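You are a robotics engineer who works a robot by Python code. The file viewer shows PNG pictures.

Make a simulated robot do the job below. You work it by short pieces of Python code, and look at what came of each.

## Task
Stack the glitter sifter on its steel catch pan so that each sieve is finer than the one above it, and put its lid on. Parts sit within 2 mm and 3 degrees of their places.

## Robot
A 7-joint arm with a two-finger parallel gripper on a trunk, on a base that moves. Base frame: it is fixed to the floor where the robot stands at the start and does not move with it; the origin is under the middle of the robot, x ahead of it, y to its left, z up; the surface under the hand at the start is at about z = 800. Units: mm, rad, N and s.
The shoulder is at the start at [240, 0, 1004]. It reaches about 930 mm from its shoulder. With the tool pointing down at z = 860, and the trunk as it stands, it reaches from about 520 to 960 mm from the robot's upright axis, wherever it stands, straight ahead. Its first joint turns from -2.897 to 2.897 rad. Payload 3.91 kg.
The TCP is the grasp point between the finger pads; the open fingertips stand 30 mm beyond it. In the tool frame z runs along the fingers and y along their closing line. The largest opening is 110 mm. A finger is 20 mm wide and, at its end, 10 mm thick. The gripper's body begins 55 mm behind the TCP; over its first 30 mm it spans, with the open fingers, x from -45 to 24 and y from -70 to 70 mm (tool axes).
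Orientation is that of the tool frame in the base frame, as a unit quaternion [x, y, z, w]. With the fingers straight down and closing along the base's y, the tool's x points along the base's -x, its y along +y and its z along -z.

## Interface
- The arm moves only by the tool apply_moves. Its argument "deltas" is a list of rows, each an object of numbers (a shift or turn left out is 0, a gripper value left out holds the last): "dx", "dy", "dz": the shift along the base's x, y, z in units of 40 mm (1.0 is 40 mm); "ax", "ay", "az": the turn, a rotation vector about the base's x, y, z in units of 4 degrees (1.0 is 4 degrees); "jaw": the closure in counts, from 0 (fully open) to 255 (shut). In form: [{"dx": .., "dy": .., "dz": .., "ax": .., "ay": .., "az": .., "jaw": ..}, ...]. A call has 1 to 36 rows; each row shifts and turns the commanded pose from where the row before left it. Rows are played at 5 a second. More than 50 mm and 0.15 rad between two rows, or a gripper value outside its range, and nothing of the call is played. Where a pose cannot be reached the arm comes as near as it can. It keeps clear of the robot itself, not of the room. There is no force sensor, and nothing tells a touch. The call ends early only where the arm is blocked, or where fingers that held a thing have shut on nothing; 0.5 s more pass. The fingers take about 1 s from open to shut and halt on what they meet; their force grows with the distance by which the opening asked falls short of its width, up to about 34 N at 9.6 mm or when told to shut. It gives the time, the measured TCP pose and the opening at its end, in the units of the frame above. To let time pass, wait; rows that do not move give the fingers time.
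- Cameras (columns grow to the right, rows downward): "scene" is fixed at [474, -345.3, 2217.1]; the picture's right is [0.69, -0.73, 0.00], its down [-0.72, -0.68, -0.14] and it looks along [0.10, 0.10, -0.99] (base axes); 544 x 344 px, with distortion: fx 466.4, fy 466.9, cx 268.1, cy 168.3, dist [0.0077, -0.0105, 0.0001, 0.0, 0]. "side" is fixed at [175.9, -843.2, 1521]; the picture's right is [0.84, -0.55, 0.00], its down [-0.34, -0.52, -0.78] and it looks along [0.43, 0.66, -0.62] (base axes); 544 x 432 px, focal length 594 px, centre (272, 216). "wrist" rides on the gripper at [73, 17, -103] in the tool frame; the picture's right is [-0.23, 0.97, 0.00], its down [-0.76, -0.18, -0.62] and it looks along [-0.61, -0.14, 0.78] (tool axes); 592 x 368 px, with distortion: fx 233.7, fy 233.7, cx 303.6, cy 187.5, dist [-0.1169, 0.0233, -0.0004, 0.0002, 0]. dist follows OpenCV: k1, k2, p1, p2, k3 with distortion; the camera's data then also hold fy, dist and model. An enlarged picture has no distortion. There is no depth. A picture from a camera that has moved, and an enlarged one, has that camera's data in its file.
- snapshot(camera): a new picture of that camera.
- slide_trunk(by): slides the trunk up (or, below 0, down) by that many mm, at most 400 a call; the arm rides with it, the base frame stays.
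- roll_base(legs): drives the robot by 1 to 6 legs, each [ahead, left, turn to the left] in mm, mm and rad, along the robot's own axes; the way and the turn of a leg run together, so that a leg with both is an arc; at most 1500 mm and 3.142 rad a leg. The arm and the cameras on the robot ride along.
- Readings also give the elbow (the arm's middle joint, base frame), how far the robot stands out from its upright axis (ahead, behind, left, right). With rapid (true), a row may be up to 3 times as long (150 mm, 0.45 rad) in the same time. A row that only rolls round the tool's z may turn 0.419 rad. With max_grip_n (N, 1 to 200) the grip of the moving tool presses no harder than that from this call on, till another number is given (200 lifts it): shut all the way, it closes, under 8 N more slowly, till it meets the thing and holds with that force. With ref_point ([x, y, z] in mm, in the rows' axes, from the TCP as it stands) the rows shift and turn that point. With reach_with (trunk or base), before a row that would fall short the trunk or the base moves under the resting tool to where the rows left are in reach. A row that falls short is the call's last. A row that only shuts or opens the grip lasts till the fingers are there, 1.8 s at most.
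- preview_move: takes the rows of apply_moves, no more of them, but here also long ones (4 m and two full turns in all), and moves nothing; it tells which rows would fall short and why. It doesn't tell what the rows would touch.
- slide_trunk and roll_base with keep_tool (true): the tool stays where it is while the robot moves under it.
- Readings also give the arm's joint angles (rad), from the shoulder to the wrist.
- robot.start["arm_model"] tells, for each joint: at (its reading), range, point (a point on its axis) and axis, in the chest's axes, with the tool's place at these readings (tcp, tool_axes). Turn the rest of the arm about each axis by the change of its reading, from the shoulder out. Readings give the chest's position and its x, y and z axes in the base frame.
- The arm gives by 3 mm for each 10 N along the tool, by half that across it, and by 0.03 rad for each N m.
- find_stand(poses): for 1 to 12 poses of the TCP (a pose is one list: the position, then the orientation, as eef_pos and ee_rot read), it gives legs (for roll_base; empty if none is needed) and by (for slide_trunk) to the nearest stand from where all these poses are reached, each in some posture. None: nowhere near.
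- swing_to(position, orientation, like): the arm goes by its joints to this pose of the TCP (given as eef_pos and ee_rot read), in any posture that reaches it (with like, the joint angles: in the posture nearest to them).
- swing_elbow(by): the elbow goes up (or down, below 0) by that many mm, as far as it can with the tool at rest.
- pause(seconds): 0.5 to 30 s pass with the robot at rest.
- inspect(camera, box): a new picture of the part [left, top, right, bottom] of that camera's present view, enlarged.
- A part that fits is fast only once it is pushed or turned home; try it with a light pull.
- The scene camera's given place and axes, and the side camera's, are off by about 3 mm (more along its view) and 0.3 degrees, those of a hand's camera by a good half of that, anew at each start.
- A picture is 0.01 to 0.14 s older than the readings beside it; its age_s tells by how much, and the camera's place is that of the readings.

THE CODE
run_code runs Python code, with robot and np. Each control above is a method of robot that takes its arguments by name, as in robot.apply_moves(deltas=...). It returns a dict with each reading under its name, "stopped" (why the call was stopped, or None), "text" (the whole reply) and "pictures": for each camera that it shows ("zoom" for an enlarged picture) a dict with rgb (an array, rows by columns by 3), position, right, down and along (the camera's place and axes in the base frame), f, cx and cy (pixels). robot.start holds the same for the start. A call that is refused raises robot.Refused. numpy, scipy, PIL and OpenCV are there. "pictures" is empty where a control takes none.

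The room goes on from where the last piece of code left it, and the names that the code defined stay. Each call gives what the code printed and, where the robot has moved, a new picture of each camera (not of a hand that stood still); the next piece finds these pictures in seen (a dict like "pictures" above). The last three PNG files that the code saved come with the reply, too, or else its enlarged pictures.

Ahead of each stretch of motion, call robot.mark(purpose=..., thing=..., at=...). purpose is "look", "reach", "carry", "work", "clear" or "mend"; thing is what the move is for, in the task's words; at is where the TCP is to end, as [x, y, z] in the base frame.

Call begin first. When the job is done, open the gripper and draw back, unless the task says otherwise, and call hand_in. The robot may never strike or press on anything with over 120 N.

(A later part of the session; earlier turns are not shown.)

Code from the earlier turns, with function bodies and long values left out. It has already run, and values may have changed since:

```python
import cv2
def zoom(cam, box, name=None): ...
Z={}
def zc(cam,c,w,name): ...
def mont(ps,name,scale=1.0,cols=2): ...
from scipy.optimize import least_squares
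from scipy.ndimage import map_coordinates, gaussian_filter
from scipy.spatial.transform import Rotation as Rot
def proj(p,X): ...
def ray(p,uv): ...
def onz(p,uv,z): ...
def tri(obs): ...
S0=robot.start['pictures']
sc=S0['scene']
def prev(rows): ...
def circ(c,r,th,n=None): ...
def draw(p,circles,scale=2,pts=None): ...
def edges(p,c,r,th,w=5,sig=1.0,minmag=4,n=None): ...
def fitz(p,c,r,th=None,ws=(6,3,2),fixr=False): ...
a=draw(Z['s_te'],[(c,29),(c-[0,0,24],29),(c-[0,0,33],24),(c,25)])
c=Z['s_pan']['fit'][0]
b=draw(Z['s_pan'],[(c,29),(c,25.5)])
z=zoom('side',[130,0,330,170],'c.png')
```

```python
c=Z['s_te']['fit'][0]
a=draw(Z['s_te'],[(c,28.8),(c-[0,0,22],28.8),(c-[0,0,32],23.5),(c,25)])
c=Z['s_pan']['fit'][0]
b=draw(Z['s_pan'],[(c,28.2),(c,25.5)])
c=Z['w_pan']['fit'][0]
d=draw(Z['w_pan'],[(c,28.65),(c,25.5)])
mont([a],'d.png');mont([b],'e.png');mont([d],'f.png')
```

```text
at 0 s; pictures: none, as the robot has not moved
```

View /workdir/runs/start0/d.png

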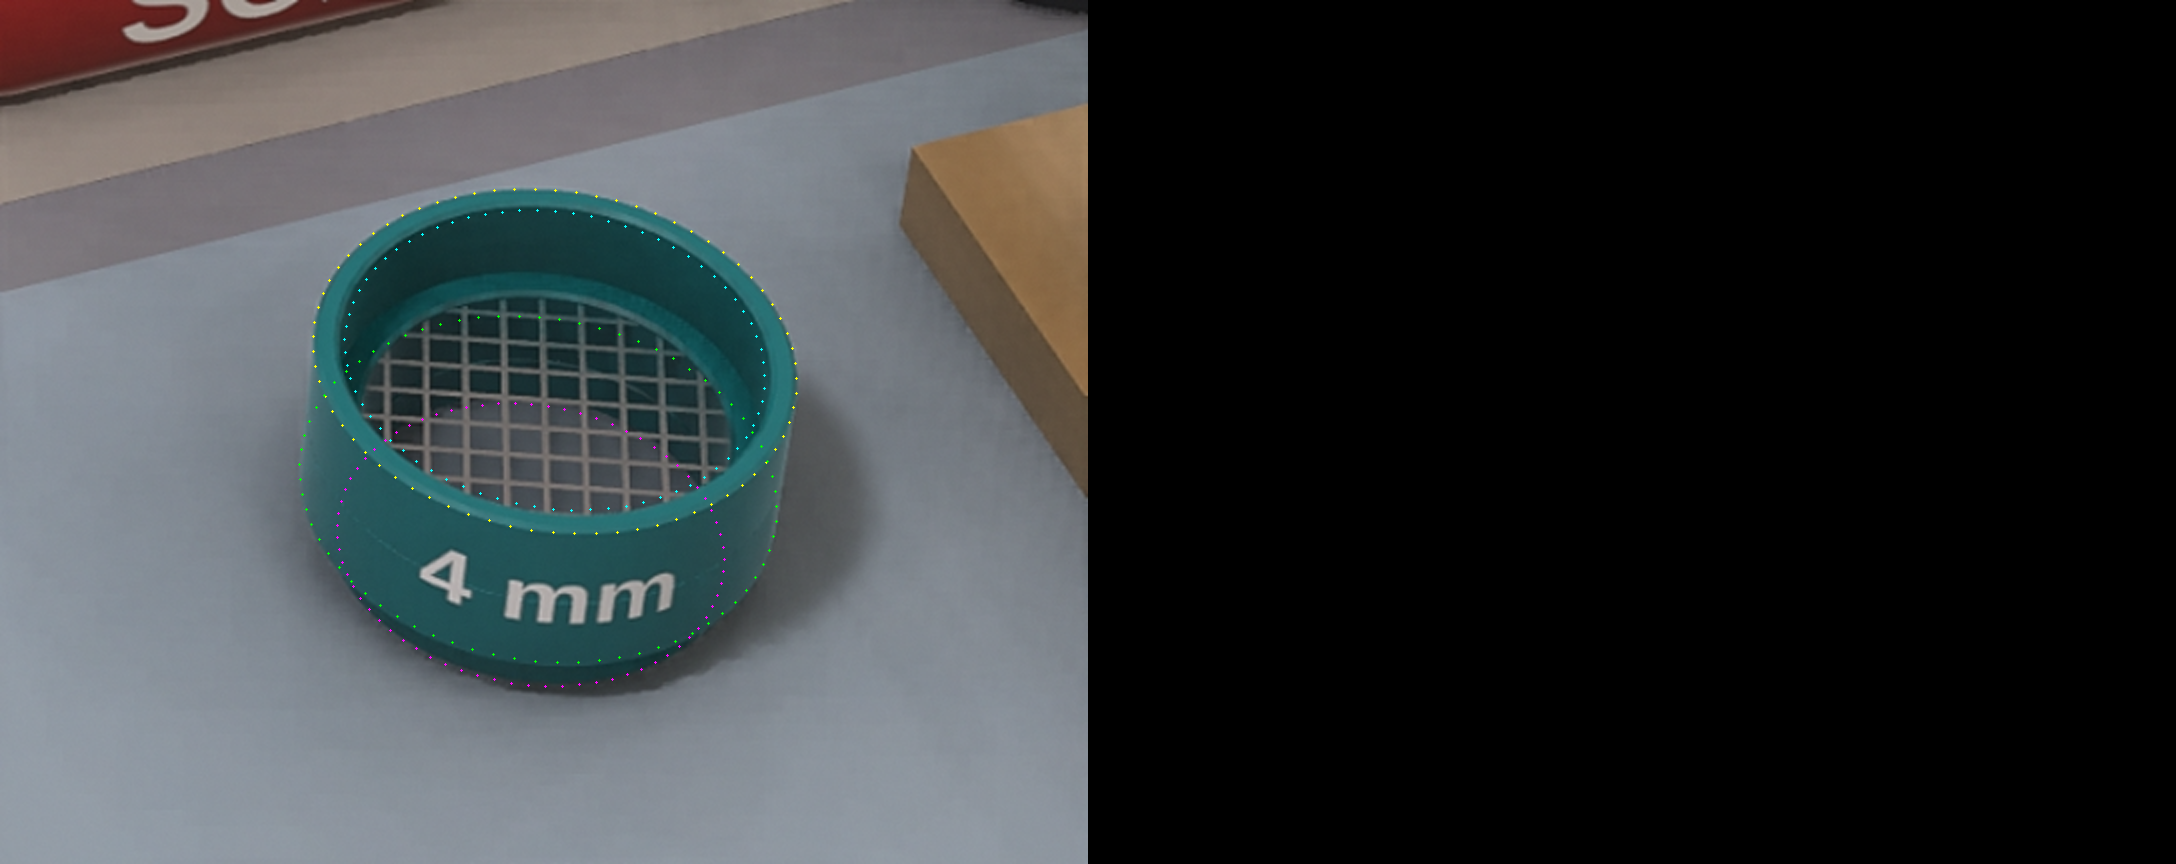

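View /workdir/runs/start0/e.png

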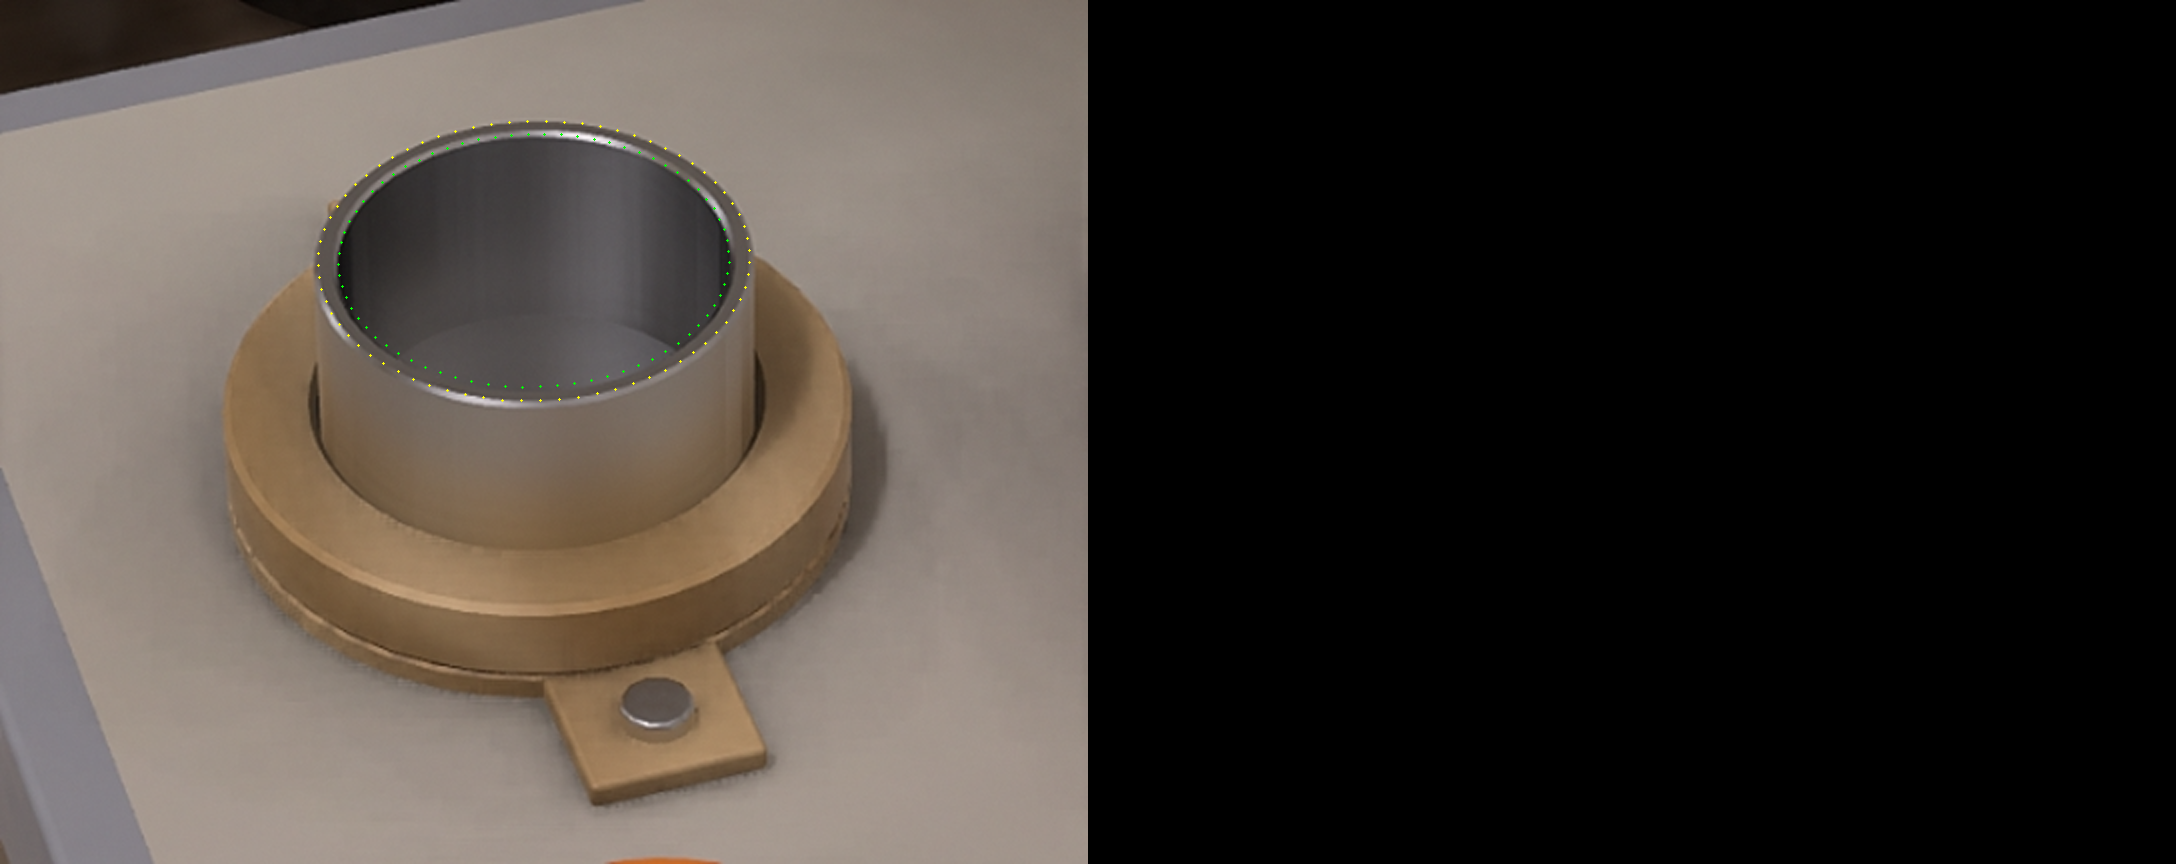

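View /workdir/runs/start0/f.png

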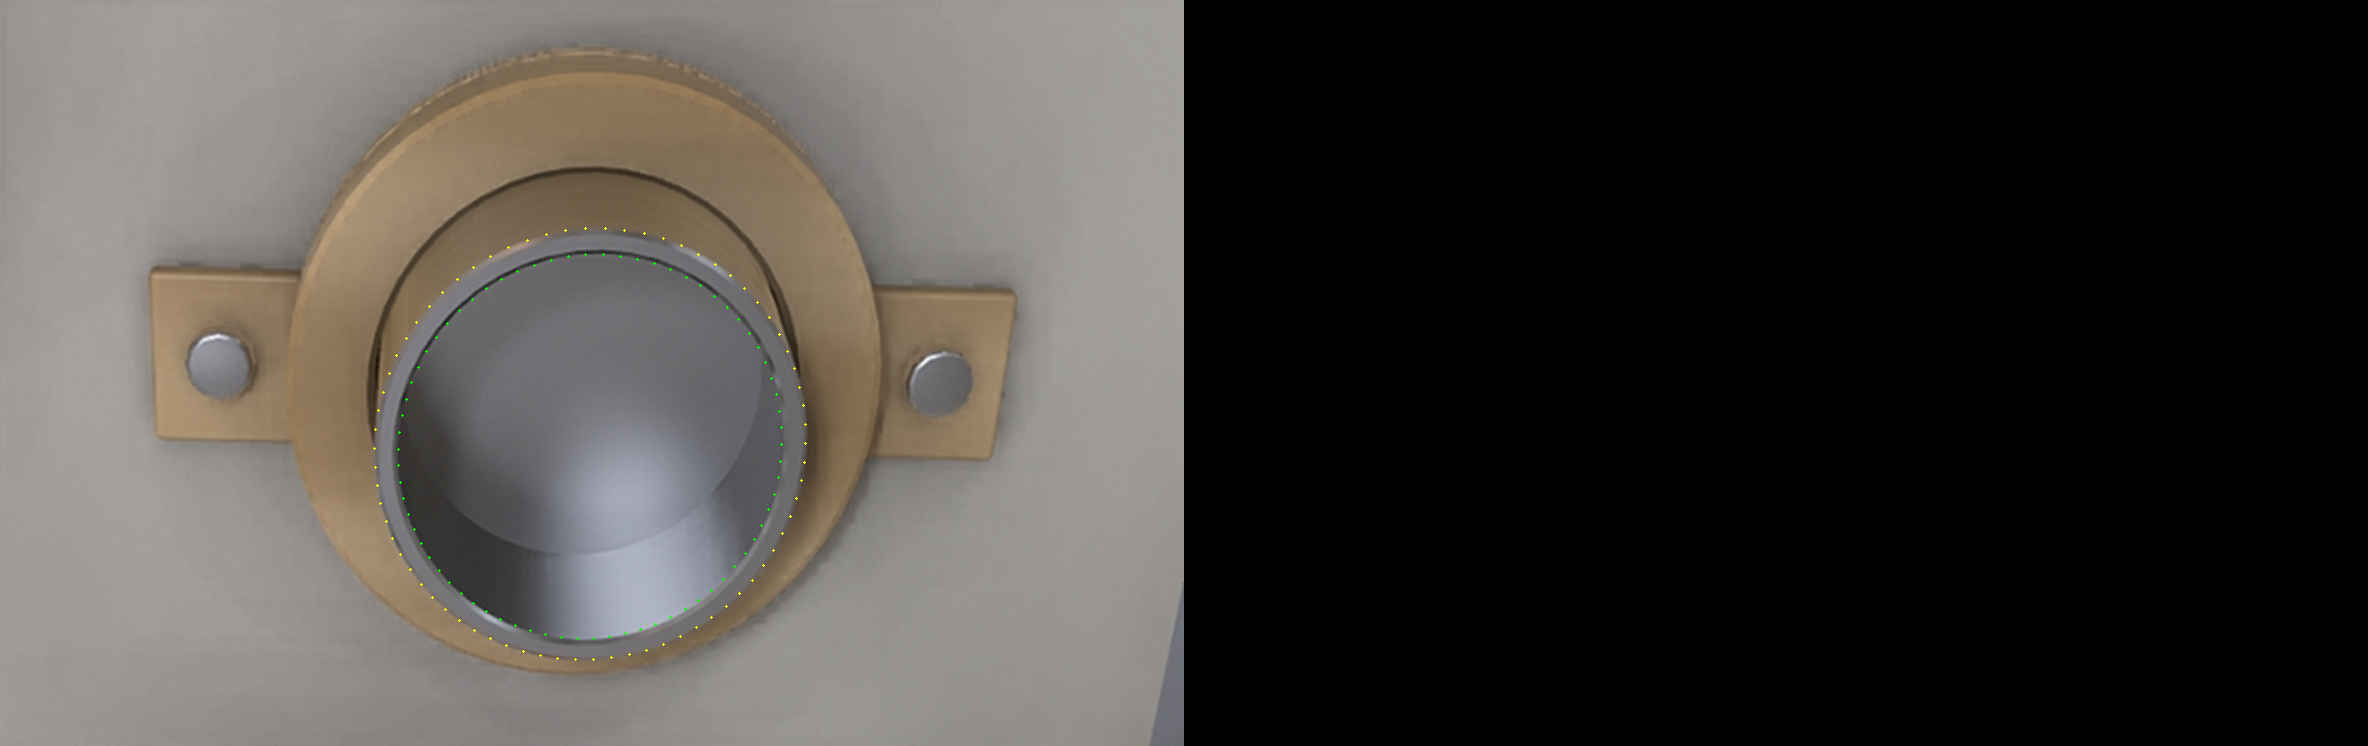

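```python
g=Z['s_grip0']
for z in (1145,1155,1160,1165): print(z,onz(g,[(259,270),(333,250),(165,194)],z)[:,:2].ravel())
print('tips',onz(g,[(298,407),(325,399),(195,318),(220,312)],1060))
am=robot.start['arm_model']
def fk(q):
    R=np.eye(3);t=np.zeros(3);pts=[]
    for i in range(7):
        p=np.array(am['point'][i]);a=np.array(am['axis'][i])
        pts.append(R@p+t)
        Ri=Rot.from_rotvec(a/np.linalg.norm(a)*(q[i]-am['at'][i])).as_matrix()
        t=t+R@(p-Ri@p);R=R@Ri
    return R@np.array(am['tcp'])+t,R@np.array(am['tool_axes']).T,pts
R0=Rot.from_quat([0,1,0,0])
def Ryaw(d): return Rot.from_euler('z',d,degrees=True)*R0
rng=np.array(am['range'])
def ik(P,yaw,base,q0):
    ch=np.array([140+base[0],base[1],1003.2])
    def f(q):
        p,R,_=fk(q)
        return np.r_[p+ch-P,300*(Rot.from_matrix(R)*Ryaw(yaw).inv()).as_rotvec(),0.5*(q-q0)]
    s=least_squares(f,np.clip(q0,rng[:,0]+.03,rng[:,1]-.03),bounds=(rng[:,0]+.02,rng[:,1]-.02))
    return s.x,np.linalg.norm(s.fun[:6]),fk(s.x)[2][3]+ch
T=[((975,-226,920),-11),((975,-226,845),-11),((583,-157,910),-11),((583,-157,875),-11),((528,-276,845),-11),((663,-352,845),-11),((605,-471,845),-11),((583,-157,980),-11)]
for base in [(120,30),(150,60),(170,80)]:
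    q=np.array(am['at']);print(base)
    for P,y in T:
        q,e,el=ik(np.array(P,float),y,base,q);print(' ',P,q.round(2),round(e,1),el.round())
print(robot.find_stand(poses=[list(P)+list(Ryaw(y).as_quat()) for P,y in T])['text'])
z=zoom('scene',[0,100,300,344],'a.png')
```

```text
1145 [ 508.359 -218.867  552.34  -220.991  508.166 -111.233]
1155 [ 499.517 -235.471  542.328 -237.539  499.329 -130.7  ]
1160 [ 495.096 -243.773  537.322 -245.813  494.911 -140.434]
1165 [ 490.675 -252.076  532.316 -254.087  490.493 -150.167]
tips [[ 523.096 -228.236 1060.   ]
 [ 539.933 -229.479 1060.   ]
 [ 520.919 -109.556 1060.   ]
 [ 537.101 -111.419 1060.   ]]
(120, 30)
  (975, -226, 920) [-0.07  1.73  1.49  0.91  1.49  1.73  2.48] 0.0 [ 716.   19. 1064.]
  (975, -226, 845) [-0.1   1.63  1.54  0.99  1.54  1.63  2.45] 0.0 [ 721.   30. 1026.]
  (583, -157, 910) [-0.58  1.79  1.26  2.45  1.19  1.6   1.43] 0.0 [ 670.  193. 1093.]
  (583, -157, 875) [-0.58  1.76  1.36  2.48  1.29  1.55  1.41] 0.0 [ 674.  193. 1077.]
  (528, -276, 845) [-0.11  1.76  1.51  2.32  1.39  1.49  1.12] 0.0 [ 715.   33. 1073.]
  (663, -352, 845) [-0.03  1.72  1.57  1.85  1.42  1.53  1.52] 0.0 [ 717.    6. 1059.]
  (605, -471, 845) [0.33 1.71 1.6  1.57 1.43 1.55 1.44] 0.0 [ 686. -118. 1054.]
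  (583, -157, 980) [-0.48  1.7   1.02  2.35  1.07  1.86  1.36] 0.0 [ 688.  169. 1068.]
(150, 60)
  (975, -226, 920) [-0.06  1.73  1.48  1.02  1.48  1.73  2.36] 0.0 [ 746.   48. 1064.]
  (975, -226, 845) [-0.09  1.63  1.53  1.09  1.53  1.63  2.33] 0.0 [ 751.   57. 1027.]
  (583, -157, 910) [-0.44  1.82  1.26  2.45  1.18  1.57  1.29] 0.0 [ 717.  179. 1102.]
  (583, -157, 875) [-0.44  1.79  1.37  2.48  1.28  1.52  1.27] 0.0 [ 722.  177. 1087.]
  (528, -276, 845) [0.03 1.78 1.52 2.28 1.38 1.47 1.04] 0.0 [ 741.   15. 1079.]
  (663, -352, 845) [0.07 1.74 1.58 1.82 1.41 1.52 1.45] 0.0 [ 742.    1. 1063.]
  (605, -471, 845) [0.43 1.72 1.61 1.5  1.42 1.54 1.41] 0.0 [ 698. -122. 1056.]
  (583, -157, 980) [-0.36  1.73  1.03  2.35  1.06  1.82  1.23] 0.0 [ 730.  156. 1079.]
(170, 80)
  (975, -226, 920) [-0.05  1.73  1.47  1.08  1.47  1.73  2.29] 0.0 [ 766.   63. 1064.]
  (975, -226, 845) [-0.08  1.63  1.53  1.14  1.53  1.63  2.27] 0.0 [ 771.   72. 1027.]
  (583, -157, 910) [-0.35  1.84  1.27  2.44  1.17  1.55  1.21] 0.0 [ 745.  166. 1108.]
  (583, -157, 875) [-0.34  1.8   1.38  2.47  1.28  1.51  1.19] 0.0 [ 750.  163. 1093.]
  (528, -276, 845) [0.12 1.79 1.54 2.24 1.38 1.46 0.99] 0.0 [ 755.    4. 1082.]
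  (663, -352, 845) [0.14 1.75 1.59 1.8  1.4  1.51 1.4 ] 0.0 [ 757.   -3. 1065.]
  (605, -471, 845) [0.51 1.72 1.62 1.45 1.41 1.54 1.39] 0.0 [ 704. -123. 1057.]
  (583, -157, 980) [-0.27  1.76  1.04  2.34  1.06  1.8   1.16] 0.0 [ 756.  145. 1087.]
legs: [[225.0, 75.0, 0.0], [0.0, 0.0, -0.262]]
by: -100.0
at 0 s; pictures: scene, wrist, side, a.png
```

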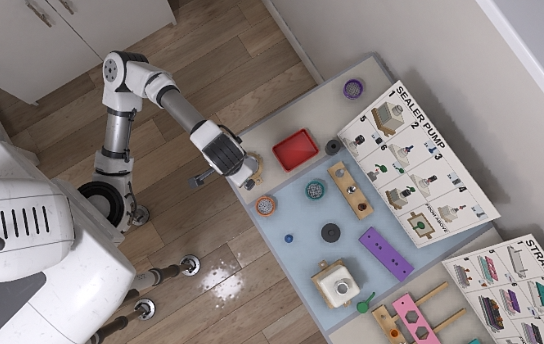

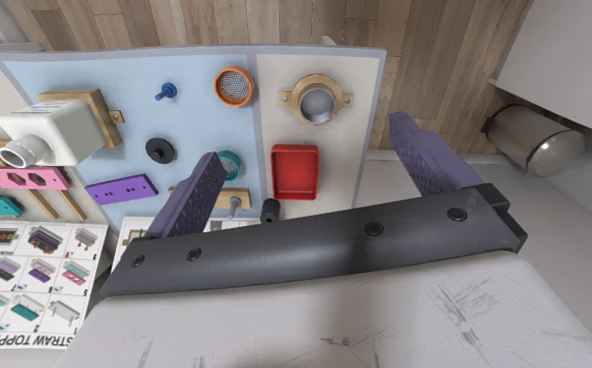

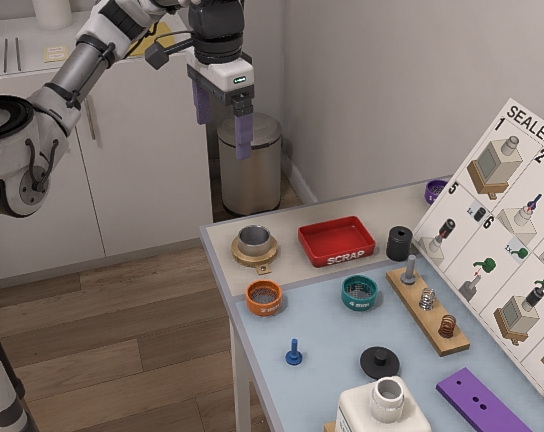

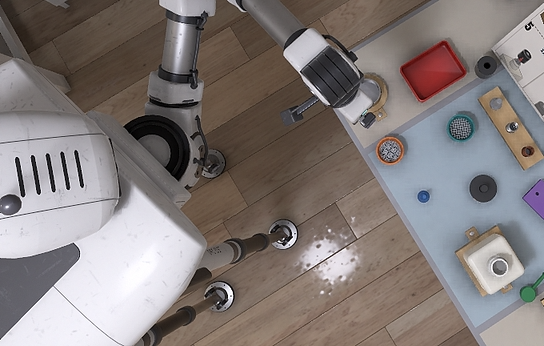

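```python
LOG=[]
def rep(r):
    global last
    last=r;LOG.append(r)
    e=(Rot.from_quat(r['ee_rot'])*R0.inv()).as_rotvec(degrees=True)
    print('t',r['time'],'pos',r['eef_pos'],'rot',e.round(2),'w',r['gripper_width'],'stop',r['stopped']);print('  q',r['joint angles'],'elbow',r['elbow'],'chest',r['chest position'],'base',r['robot x, y, heading'])
    return r
robot.mark(purpose='reach',thing='1 mm sieve',at=[975,-226,845])
r=rep(robot.roll_base(legs=[[150,60,0]]))
print(r['text'])
```

```text
t 1.7 pos [679.6, -100.9, 1090.4] rot [0.   0.   0.23] w 110.0 stop None
  q [-0.62, 1.936, 0.937, 2.019, 0.93, 1.92, 1.504] elbow [670.9, 232.3, 1151.1] chest [288.7, 61.1, 1004.0] base [147.2, 59.5, 0.006]
time: 1.7
eef_pos: [679.6, -100.9, 1090.4]
ee_rot: [-0.002, 1.0, 0.0, 0.0]
gripper_width: 110.0
joint angles: [-0.62, 1.936, 0.937, 2.019, 0.93, 1.92, 1.504]
elbow: [670.9, 232.3, 1151.1]
trunk travel left (down, up): [-519.0, 163.0]
robot x, y, heading: [147.2, 59.5, 0.006]
stands out: [607.0, 340.0, 340.0, 340.0]
chest position: [288.7, 61.1, 1004.0]
chest axes: [[1.0, 0.0041, -0.0004], [-0.0041, 1.0, -0.0001], [0.0004, 0.0001, 1.0]]
at 2 s; pictures: scene, wrist, side
```

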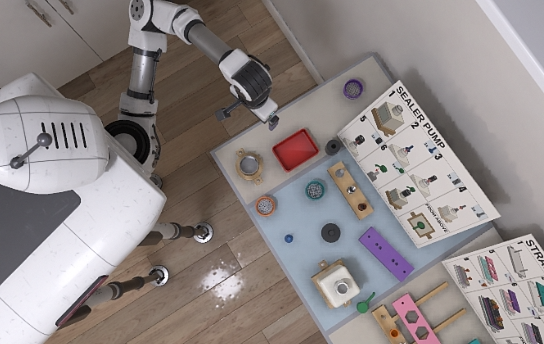

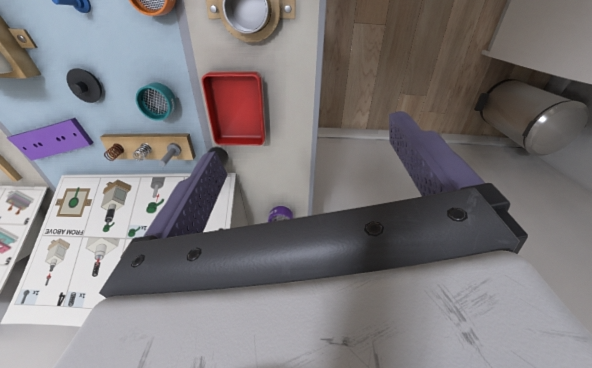

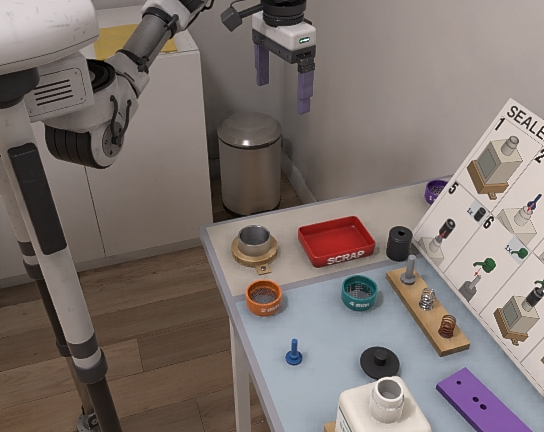

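```python
def camrel(r,p=None):
    p=p or r['pictures']['wrist'];R=Rot.from_quat(r['ee_rot'])
    return R.inv().apply(np.array(p['position'])-np.array(r['eef_pos'])),R.inv().apply([p['right'],p['down'],p['along']])
print(camrel(robot.start));print(camrel(last,seen['wrist']))
def fullpx(cam,X):
    p=cur[cam]
    X=np.atleast_2d(X)-np.array(p['position']);z=X@p['along'];x=X@p['right']/z;y=X@p['down']/z
    if 'dist' in p:
        k1,k2,p1,p2,k3=p['dist'];r2=x*x+y*y;s=1+k1*r2+k2*r2*r2
        x,y=x*s+2*p1*x*y+p2*(r2+2*x*x),y*s+p1*(r2+2*y*y)+2*p2*x*y
    return np.stack([p['cx']+p['f']*x,p['cy']+p.get('fy',p['f'])*y],1)
def zat(cam,c,r,name,h=0):
    th=np.linspace(0,6.28,24);c=np.array(c,float)
    U=fullpx(cam,np.r_[circ(c,r,th),circ(c-[0,0,h],r,th)]);H,W=cur[cam]['rgb'].shape[:2]
    box=[int(max(0,U[:,0].min())),int(max(0,U[:,1].min())),int(min(W,U[:,0].max()+1)),int(min(H,U[:,1].max()+1))]
    p=zoom(cam,box);p['read']={k:v for k,v in last.items() if k!='pictures'};Z[name]=p;return p
cur=dict(seen)
zat('wrist',(663,-352,832),40,'w1_te');zat('wrist',(605,-471,811),40,'w1_lid');zat('wrist',(583,-157,842),45,'w1_pan');zat('scene',(583,-162,842),50,'c1_pan')
ims=[]
for k,c in [('w1_te',(663,-351,832)),('w1_lid',(605,-470,811)),('w1_pan',(583,-156.4,842)),('c1_pan',(582,-164,842))]:
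    c,r,e,E=fitz(Z[k],c,28.8,ws=(10,5,2));Z[k]['fit']=(c,r,E);print(k,c,round(r,2),round(e,2),len(E));ims.append(draw(Z[k],[(c,r)],1,E))
mont(ims,'a.png')
def path(P0,y0,wps,y1,n,jaw=None,jaw0=None,jawfrac=(0,1)):
    # Bezier through control points, smooth speed
    C=np.array([P0]+list(wps),float);u=np.linspace(0,1,400)
    from scipy.interpolate import BSpline
    k=min(len(C)-1,2);kn=np.r_[[0]*k,np.linspace(0,1,len(C)-k+1),[1]*k]
    Q=BSpline(kn,C,k)(u);L=np.r_[0,np.cumsum(np.linalg.norm(np.diff(Q,axis=0),axis=1))]
    t=np.linspace(0,1,n+1);s=0.5-0.5*np.cos(np.pi*t)
    X=np.stack([np.interp(s*L[-1],L,Q[:,i]) for i in range(3)],1);Y=y0+(y1-y0)*s
    rows=[]
    for i in range(n):
        d=(X[i+1]-X[i])/40;row={'dx':float(d[0]),'dy':float(d[1]),'dz':float(d[2]),'az':float((Y[i+1]-Y[i])/4)}
        if jaw is not None and t[i]>=jawfrac[0]: row['jaw']=jaw
        rows.append(row)
    return rows
cmd=np.array(last['eef_pos'],float);yaw=0.23
rows=path(cmd,yaw,[(930,-185,985),(974,-224,890)],-11,15,jaw=65)
print(max(np.linalg.norm([r['dx'],r['dy'],r['dz']]) for r in rows)*40)
prev(rows)
```

```text
(array([  71.3,   16.2, -101.3]), array([[-0.228,  0.974,  0.001],
       [-0.761, -0.178, -0.623],
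       [-0.607, -0.143,  0.782]]))
(array([  72.339,   15.389, -102.8  ]), array([[-0.228,  0.974,  0.001],
       [-0.761, -0.178, -0.624],
       [-0.607, -0.143,  0.782]]))
w1_te [ 664.483 -350.538  832.   ] 28.75 0.04 105
w1_lid [ 605.447 -470.063  811.   ] 29.7 0.18 60
w1_pan [ 583.694 -157.234  842.   ] 27.02 0.07 49
c1_pan [ 580.484 -166.53   842.   ] 29.7 0.09 83
40.00376915909729
every row is in reach
at 2 s; pictures: scene, wrist, side, a.png
```

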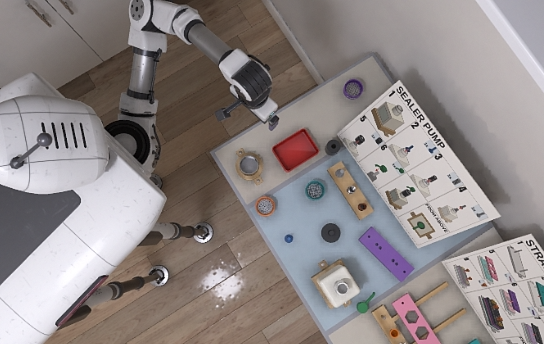

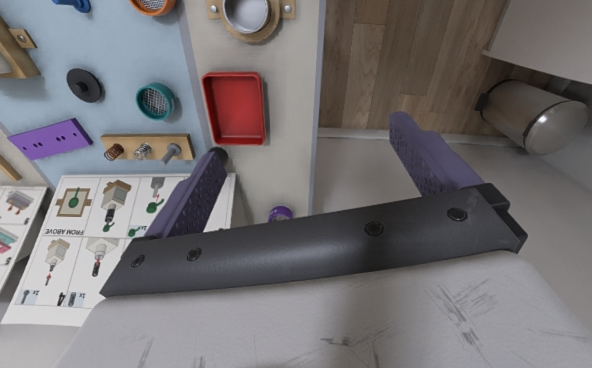

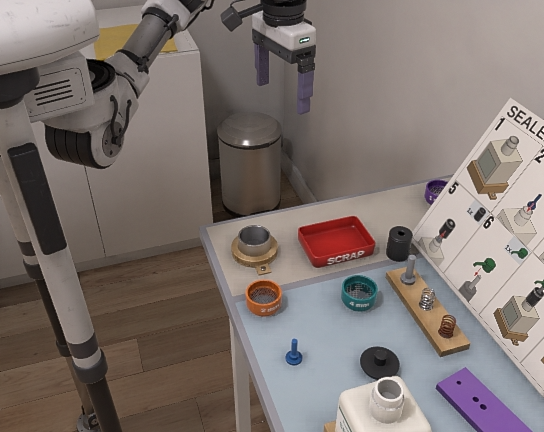

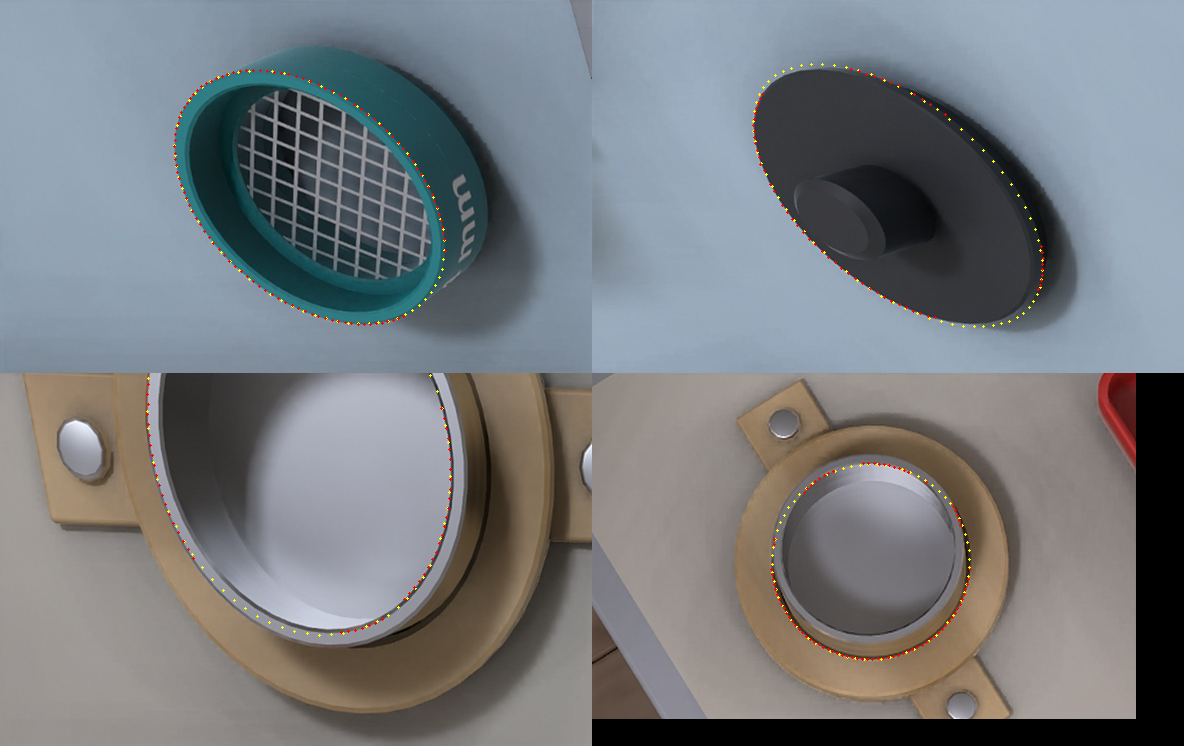

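```python
def go(wps,y1=None,n=8,jaw=None,pre=None,post=None,**kw):
    global cmd,yaw,cur
    if y1 is None: y1=yaw
    rows=(pre or [])+path(cmd,yaw,wps,y1,n,jaw=jaw,jawfrac=kw.pop('jawfrac',(0,1)))+(post or [])
    r=rep(robot.apply_moves(deltas=rows,**kw))
    cmd=np.array(wps[-1],float);yaw=y1
    if r['pictures']: cur.update(r['pictures'])
    print('  cmd',cmd,'camrel',camrel(r,cur['wrist'])[0])
    if r['stopped']: print(r['text'])
    return r
r=go([(930,-185,985),(974,-224,890)],-11,15,jaw=65)
zat('wrist',(974,-224,832),42,'w2_pu',h=30)
c,r_,e,E=fitz(Z['w2_pu'],(975,-224,832),28.8,ws=(15,8,3));print(c,r_,e,len(E))
mont([draw(Z['w2_pu'],[(c,r_)],2,E)],'a.png',cols=1)
```

```text
t 5.1 pos [974.6, -223.8, 890.2] rot [  0.     0.23 -10.78] w 82.1 stop None
  q [-0.07, 1.7, 1.518, 1.045, 1.48, 1.682, 2.353] elbow [745.9, 55.8, 1054.9] chest [289.0, 61.3, 1004.4] base [146.7, 61.5, 0.009]
  cmd [ 974. -224.  890.] camrel [ 387.934   66.713 -301.483]
Traceback (most recent call last):
  File "code13", line 14, in <module>
    c,r_,e,E=fitz(Z['w2_pu'],(975,-224,832),28.8,ws=(15,8,3));print(c,r_,e,len(E))
             ~~~~^^^^^^^^^^^^^^^^^^^^^^^^^^^^^^^^^^^^^^^^^^^^
  File "code8", line 35, in fitz
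    E=edges(p,c,r,th,w);X=onz(p,E,c[2])
                          ~~~^^^^^^^^^^
  File "code5", line 14, in onz
    d=ray(p,uv);o=np.array(p['position'])
  File "code5", line 11, in ray
    d=np.array(p['along'])+((uv[:,:1]-p['cx'])/p['f'])*np.array(p['right'])+((uv[:,1:]-p['cy'])/p['f'])*np.array(p['down'])
                           ~~~~~~~~~~~~~~~~~~~~~~~~~~~^~~~~~~~~~~~~~~~~~~~~
ValueError: operands could not be broadcast together with shapes (1,0) (3,)
at 5 s; pictures: scene, wrist, side, 047_zoom.png
```

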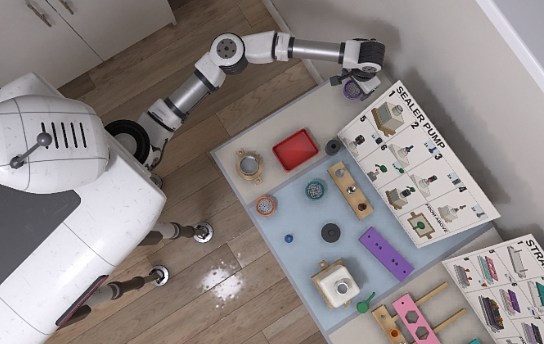

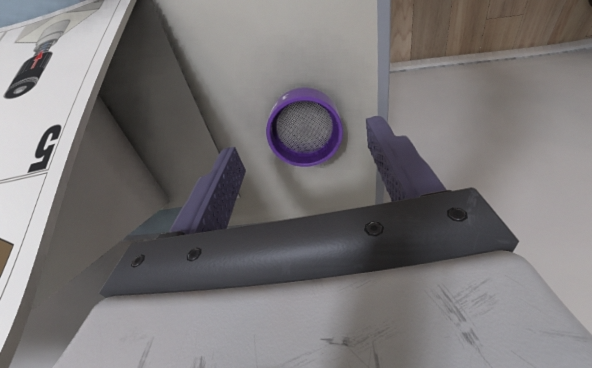

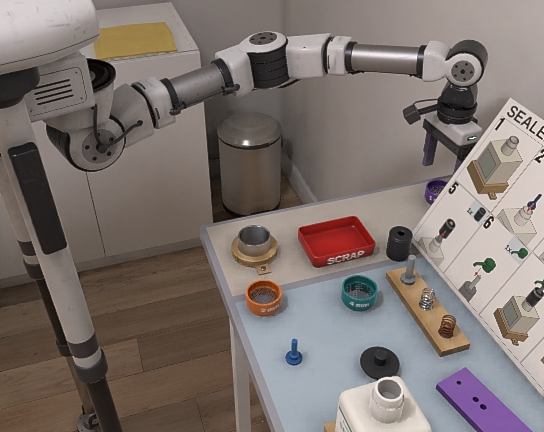

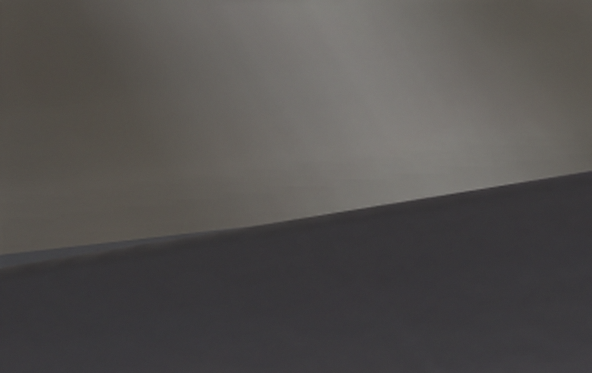

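```python
def go(wps,y1=None,n=8,jaw=None,pre=None,post=None,**kw):
    global cmd,yaw,cur
    if y1 is None: y1=yaw
    rows=(pre or [])+path(cmd,yaw,wps,y1,n,jaw=jaw,jawfrac=kw.pop('jawfrac',(0,1)))+(post or [])
    r=rep(robot.apply_moves(deltas=rows,**kw))
    cmd=np.array(wps[-1],float);yaw=y1
    fresh()
    if r['stopped']: print(r['text'])
    return r
def fresh():
    cur['wrist']=robot.snapshot(camera='wrist')['pictures']['wrist']
    print('  cmd',cmd,'campos',cur['wrist']['position'],'camrel',camrel(last,cur['wrist'])[0])
fresh()
zat('wrist',(974,-224,832),42,'w2_pu',h=30)
c,r_,e,E=fitz(Z['w2_pu'],(975,-224,832),28.8,ws=(15,8,3));print(c,r_,e,len(E))
mont([draw(Z['w2_pu'],[(c,r_)],2,E)],'a.png',cols=1)
Z['w2_f']=zoom('wrist',[190,80,420,220],'b.png');Z['w2_f']['read']=dict(last)
```

```text
cmd [ 974. -224.  890.] campos [ 907.6 -195.2  993. ] camrel [  71.576   15.522 -102.522]
[ 974.353 -225.208  832.   ] 28.615056388210455 0.2435181774634536 55
at 5 s; pictures: a.png, b.png
```

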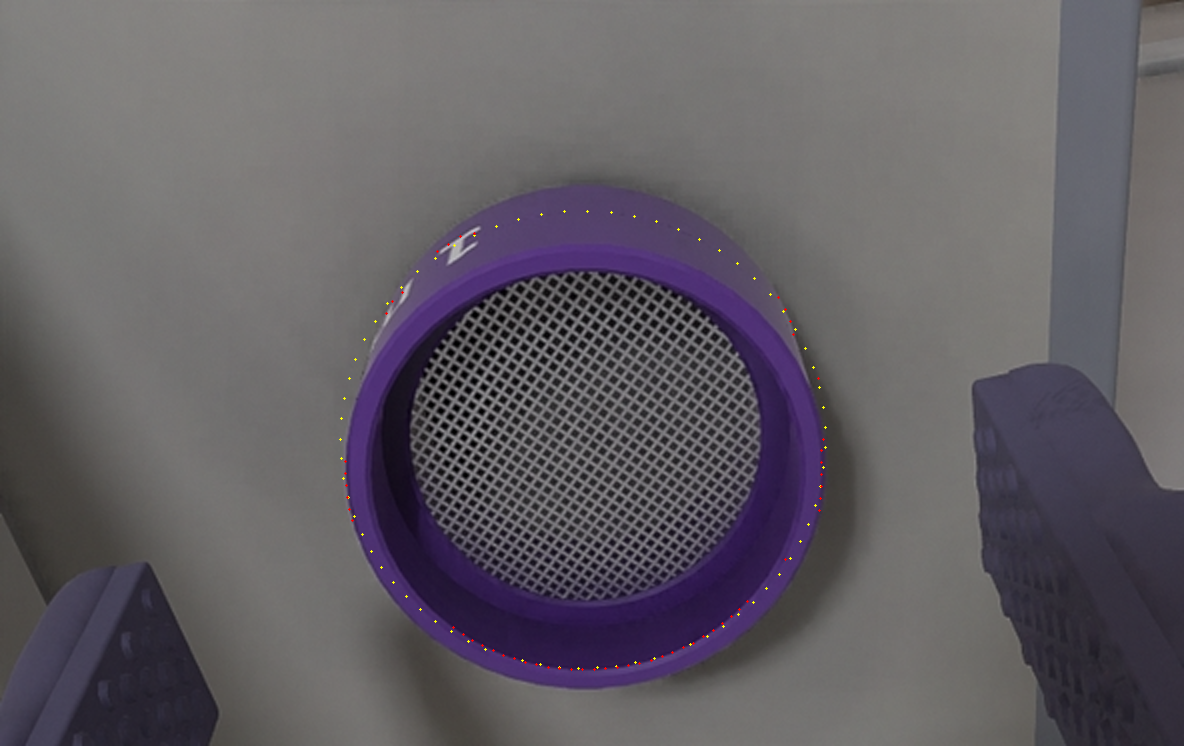

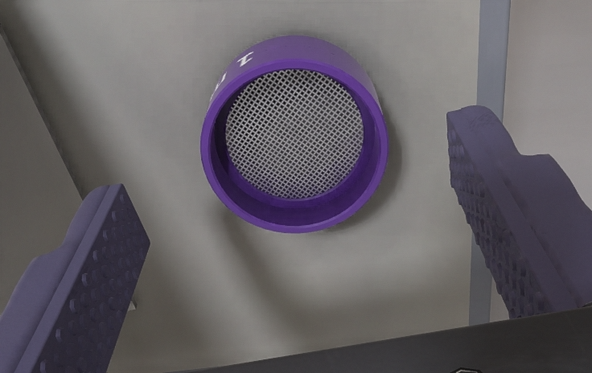

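```python
p=Z['w2_pu']
def initc(p,pts,z,scale=2):
    X=onz(p,(np.array(pts)+.5)/scale-.5,z)
    s=least_squares(lambda v:np.linalg.norm(X[:,:2]-v[:2],axis=1)-v[2],[*X[:,:2].mean(0),28]);return np.r_[s.x[:2],z],s.x[2]
_edges=edges
def edges(p,c,r,th,w=5,sig=1.0,minmag=1.5,n=None): return _edges(p,c,r,th,w,sig,minmag,n)
for z in (828,832,835):
    c,r_=initc(p,[(585,243),(346,465),(823,460),(585,688)],z)
    c,r_,e,E=fitz(p,c,r_,ws=(3,2));print(c,r_,e,len(E))
    if z==832: im=draw(p,[(c,r_),(c-[0,0,22],r_)],2,E)
mont([im],'a.png',cols=1)
def toolcam(p,pos=(72,15.7,-102.3)):
    R=Rot.from_quat(p['read']['ee_rot']).inv()
    q=dict(p);q['position']=np.array(pos,float)
    A=camrel(robot.start)[1]
    q['right'],q['down'],q['along']=A
    return q
Z['fl']=zoom('wrist',[205,135,265,185]);Z['fr']=zoom('wrist',[350,105,410,160])
for k in('fl','fr'):Z[k]['read']=dict(last)
mont([Z['fl'],Z['fr']],'b.png')
q=toolcam(Z['w2_f'])
for z in (28,30,32): print(z,onz(q,[(121,184),(150,241),(447,114),(451,181)],z))
```

```text
[ 979.183 -227.117  828.   ] 29.248801513757726 0.028161487742108804 116
[ 977.447 -226.344  832.   ] 28.539627252519004 0.02742583528878484 116
[ 976.146 -225.764  835.   ] 28.007748315437162 0.02687461882974418 116
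28 [[ 12.807 -43.378  28.   ]
 [ -5.453 -42.832  28.   ]
 [ 12.532  39.276  28.   ]
 [ -5.619  39.153  28.   ]]
30 [[ 11.899 -44.285  30.   ]
 [ -6.641 -43.73   30.   ]
 [ 11.619  39.638  30.   ]
 [ -6.81   39.513  30.   ]]
32 [[ 10.99  -45.192  32.   ]
 [ -7.83  -44.628  32.   ]
 [ 10.706  40.     32.   ]
 [ -8.002  39.873  32.   ]]
at 5 s; pictures: a.png, b.png
```

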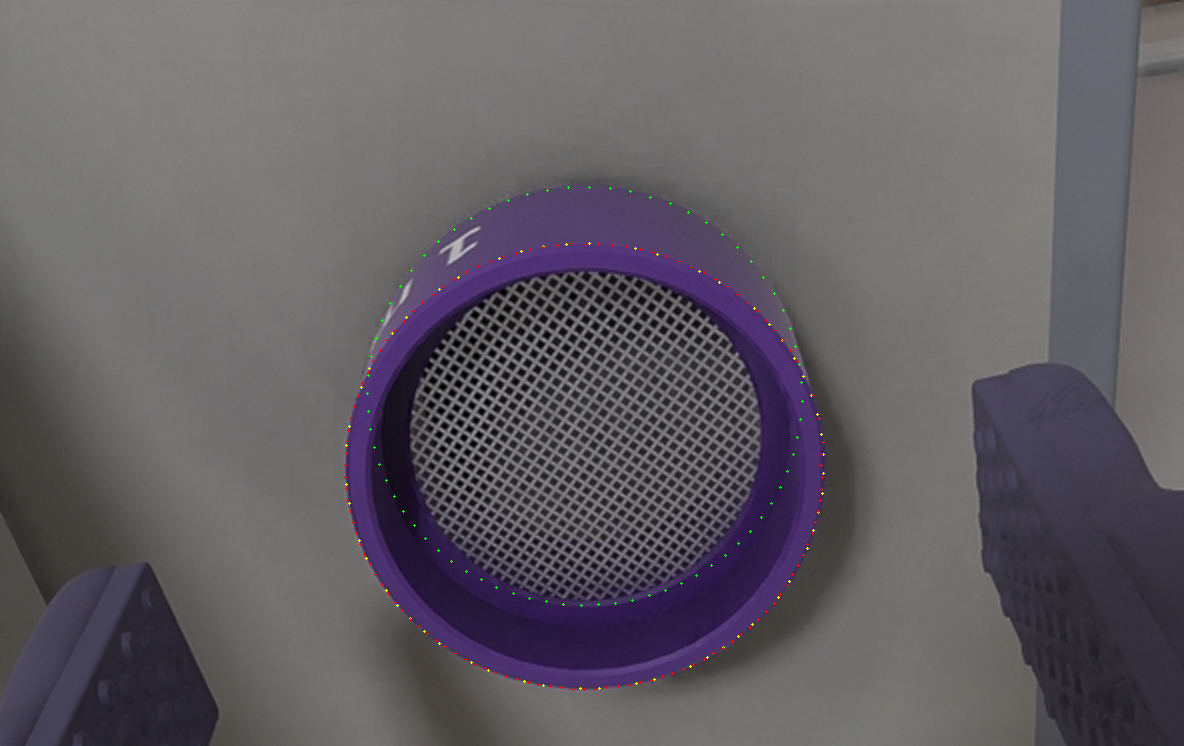

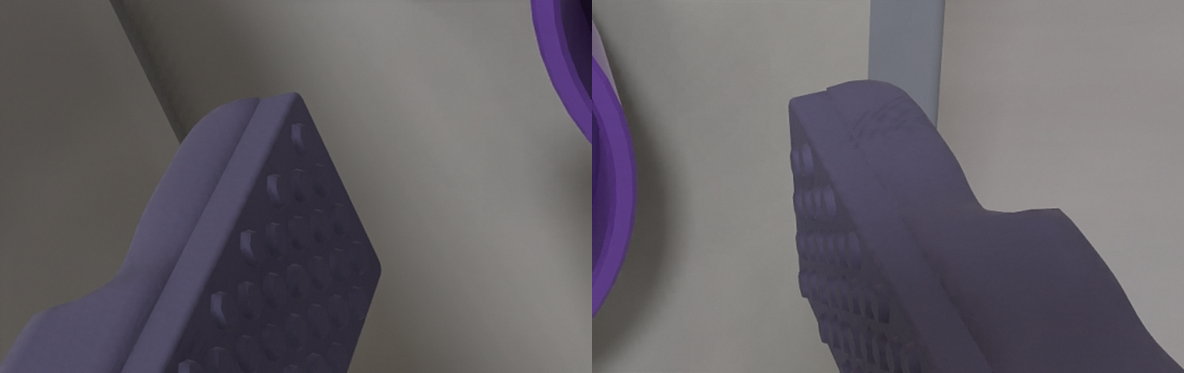

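```python
A0=camrel(robot.start)[1]
def toolrot(p):
    M=np.array([p['right'],p['down'],p['along']])
    return Rot.from_matrix(M.T@A0)
print((toolrot(cur['wrist']).apply([0,0,1])))
robot.mark(purpose='reach',thing='1 mm sieve',at=[979.8,-224.9,843])
r=go([(979.8,-224.9,875),(979.8,-224.9,843)],None,5,post=[{},{'jaw':255},{}])
print((toolrot(cur['wrist']).apply([0,0,1])))
zat('wrist',(977.5,-226.4,831),40,'w3_pu',h=30)
p=Z['w3_pu']
c,r_,e,E=fitz(p,(977.8,-226.5,831),28.7,ws=(6,3));print(c,r_,e,len(E))
mont([draw(p,[(c,r_)],2,E)],'a.png',cols=1)
```

```text
[-0.006 -0.    -1.   ]
t 7.6 pos [981.8, -223.2, 842.5] rot [  0.     0.11 -10.78] w 57.0 stop None
  q [-0.066, 1.639, 1.557, 1.037, 1.517, 1.62, 2.363] elbow [749.7, 54.1, 1028.2] chest [289.0, 61.3, 1004.4] base [146.7, 61.5, 0.009]
  cmd [ 979.8 -224.9  843. ] campos [ 914.  -195.7  945.9] camrel [  71.953   14.31  -103.26 ]
[-0.004  0.    -1.   ]
[ 978.016 -226.204  831.   ] 28.639383783846164 0.038566409328218754 115
at 8 s; pictures: scene, wrist, side, a.png
```

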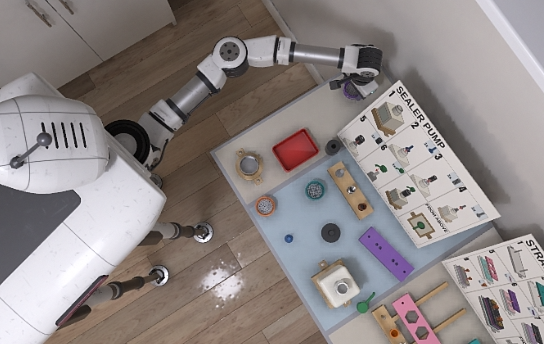

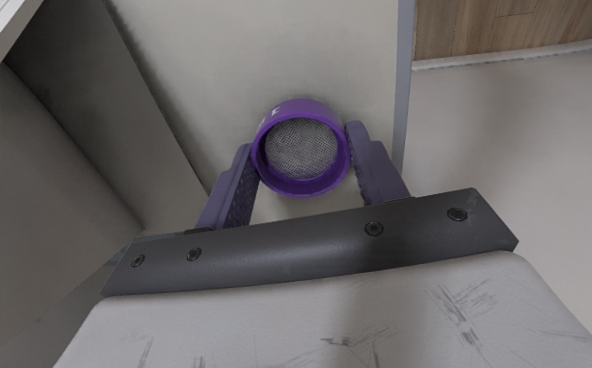

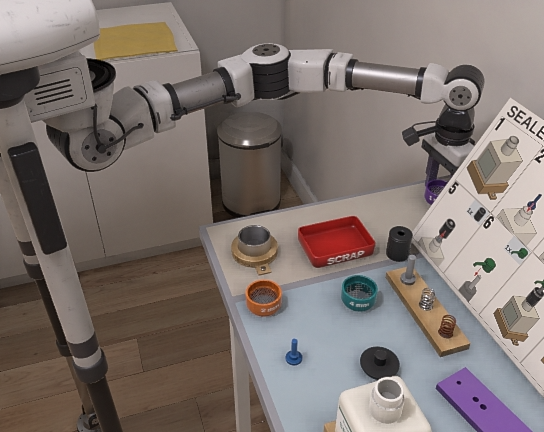

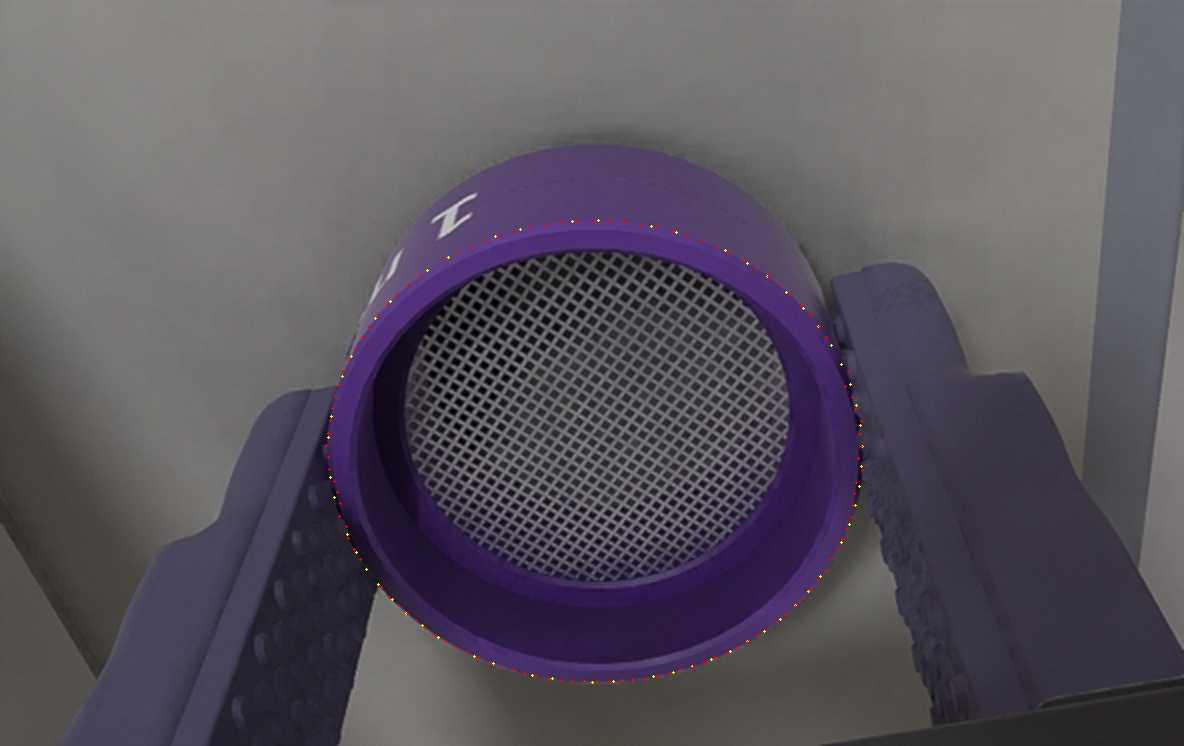

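```python
def heldrel(p,c): # centre in camera axes
    return np.array([p['right'],p['down'],p['along']])@(np.array(c)-p['position'])
def heldabs(p,v): return p['position']+np.array([p['right'],p['down'],p['along']]).T@v
held=heldrel(p,c)
robot.mark(purpose='carry',thing='1 mm sieve',at=[585,-155,875.5])
r=go([(979,-220,930),(610,-157,945),(585,-155,902)],None,17)
print((toolrot(cur['wrist']).apply([0,0,1])))
hc=heldabs(cur['wrist'],held);print('held pred',hc)
p=zat('wrist',hc,42,'w4',h=70)
hc,r_,e,E=fitz(p,hc,28.65,ws=(4,2));print(hc,r_,e,len(E))
mont([draw(p,[(hc,r_),((583.1,-156.35,842),28.6)],2,E)],'a.png',cols=1)
s=zat('side',(585,-157.7,895),45,'s4',h=70)
mont([draw(s,[((585.1,-157.7,842),28.2)],2)],'b.png',cols=1)
```

```text
t 11.6 pos [585.4, -157.3, 903.5] rot [  0.     0.11 -10.78] w 57.0 stop None
  q [-0.438, 1.799, 1.29, 2.445, 1.206, 1.569, 1.295] elbow [717.5, 179.7, 1097.1] chest [289.0, 61.3, 1004.4] base [146.7, 61.5, 0.009]
  cmd [ 585. -155.  902.] campos [ 516.9 -127.2 1006.9] camrel [  73.128   16.734 -103.258]
[-0.004 -0.001 -1.   ]
held pred [ 580.958 -157.734  892.043]
[ 581.076 -157.759  892.043] 28.737643843922037 0.05405253872998195 110
at 12 s; pictures: scene, wrist, side, a.png, b.png
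```

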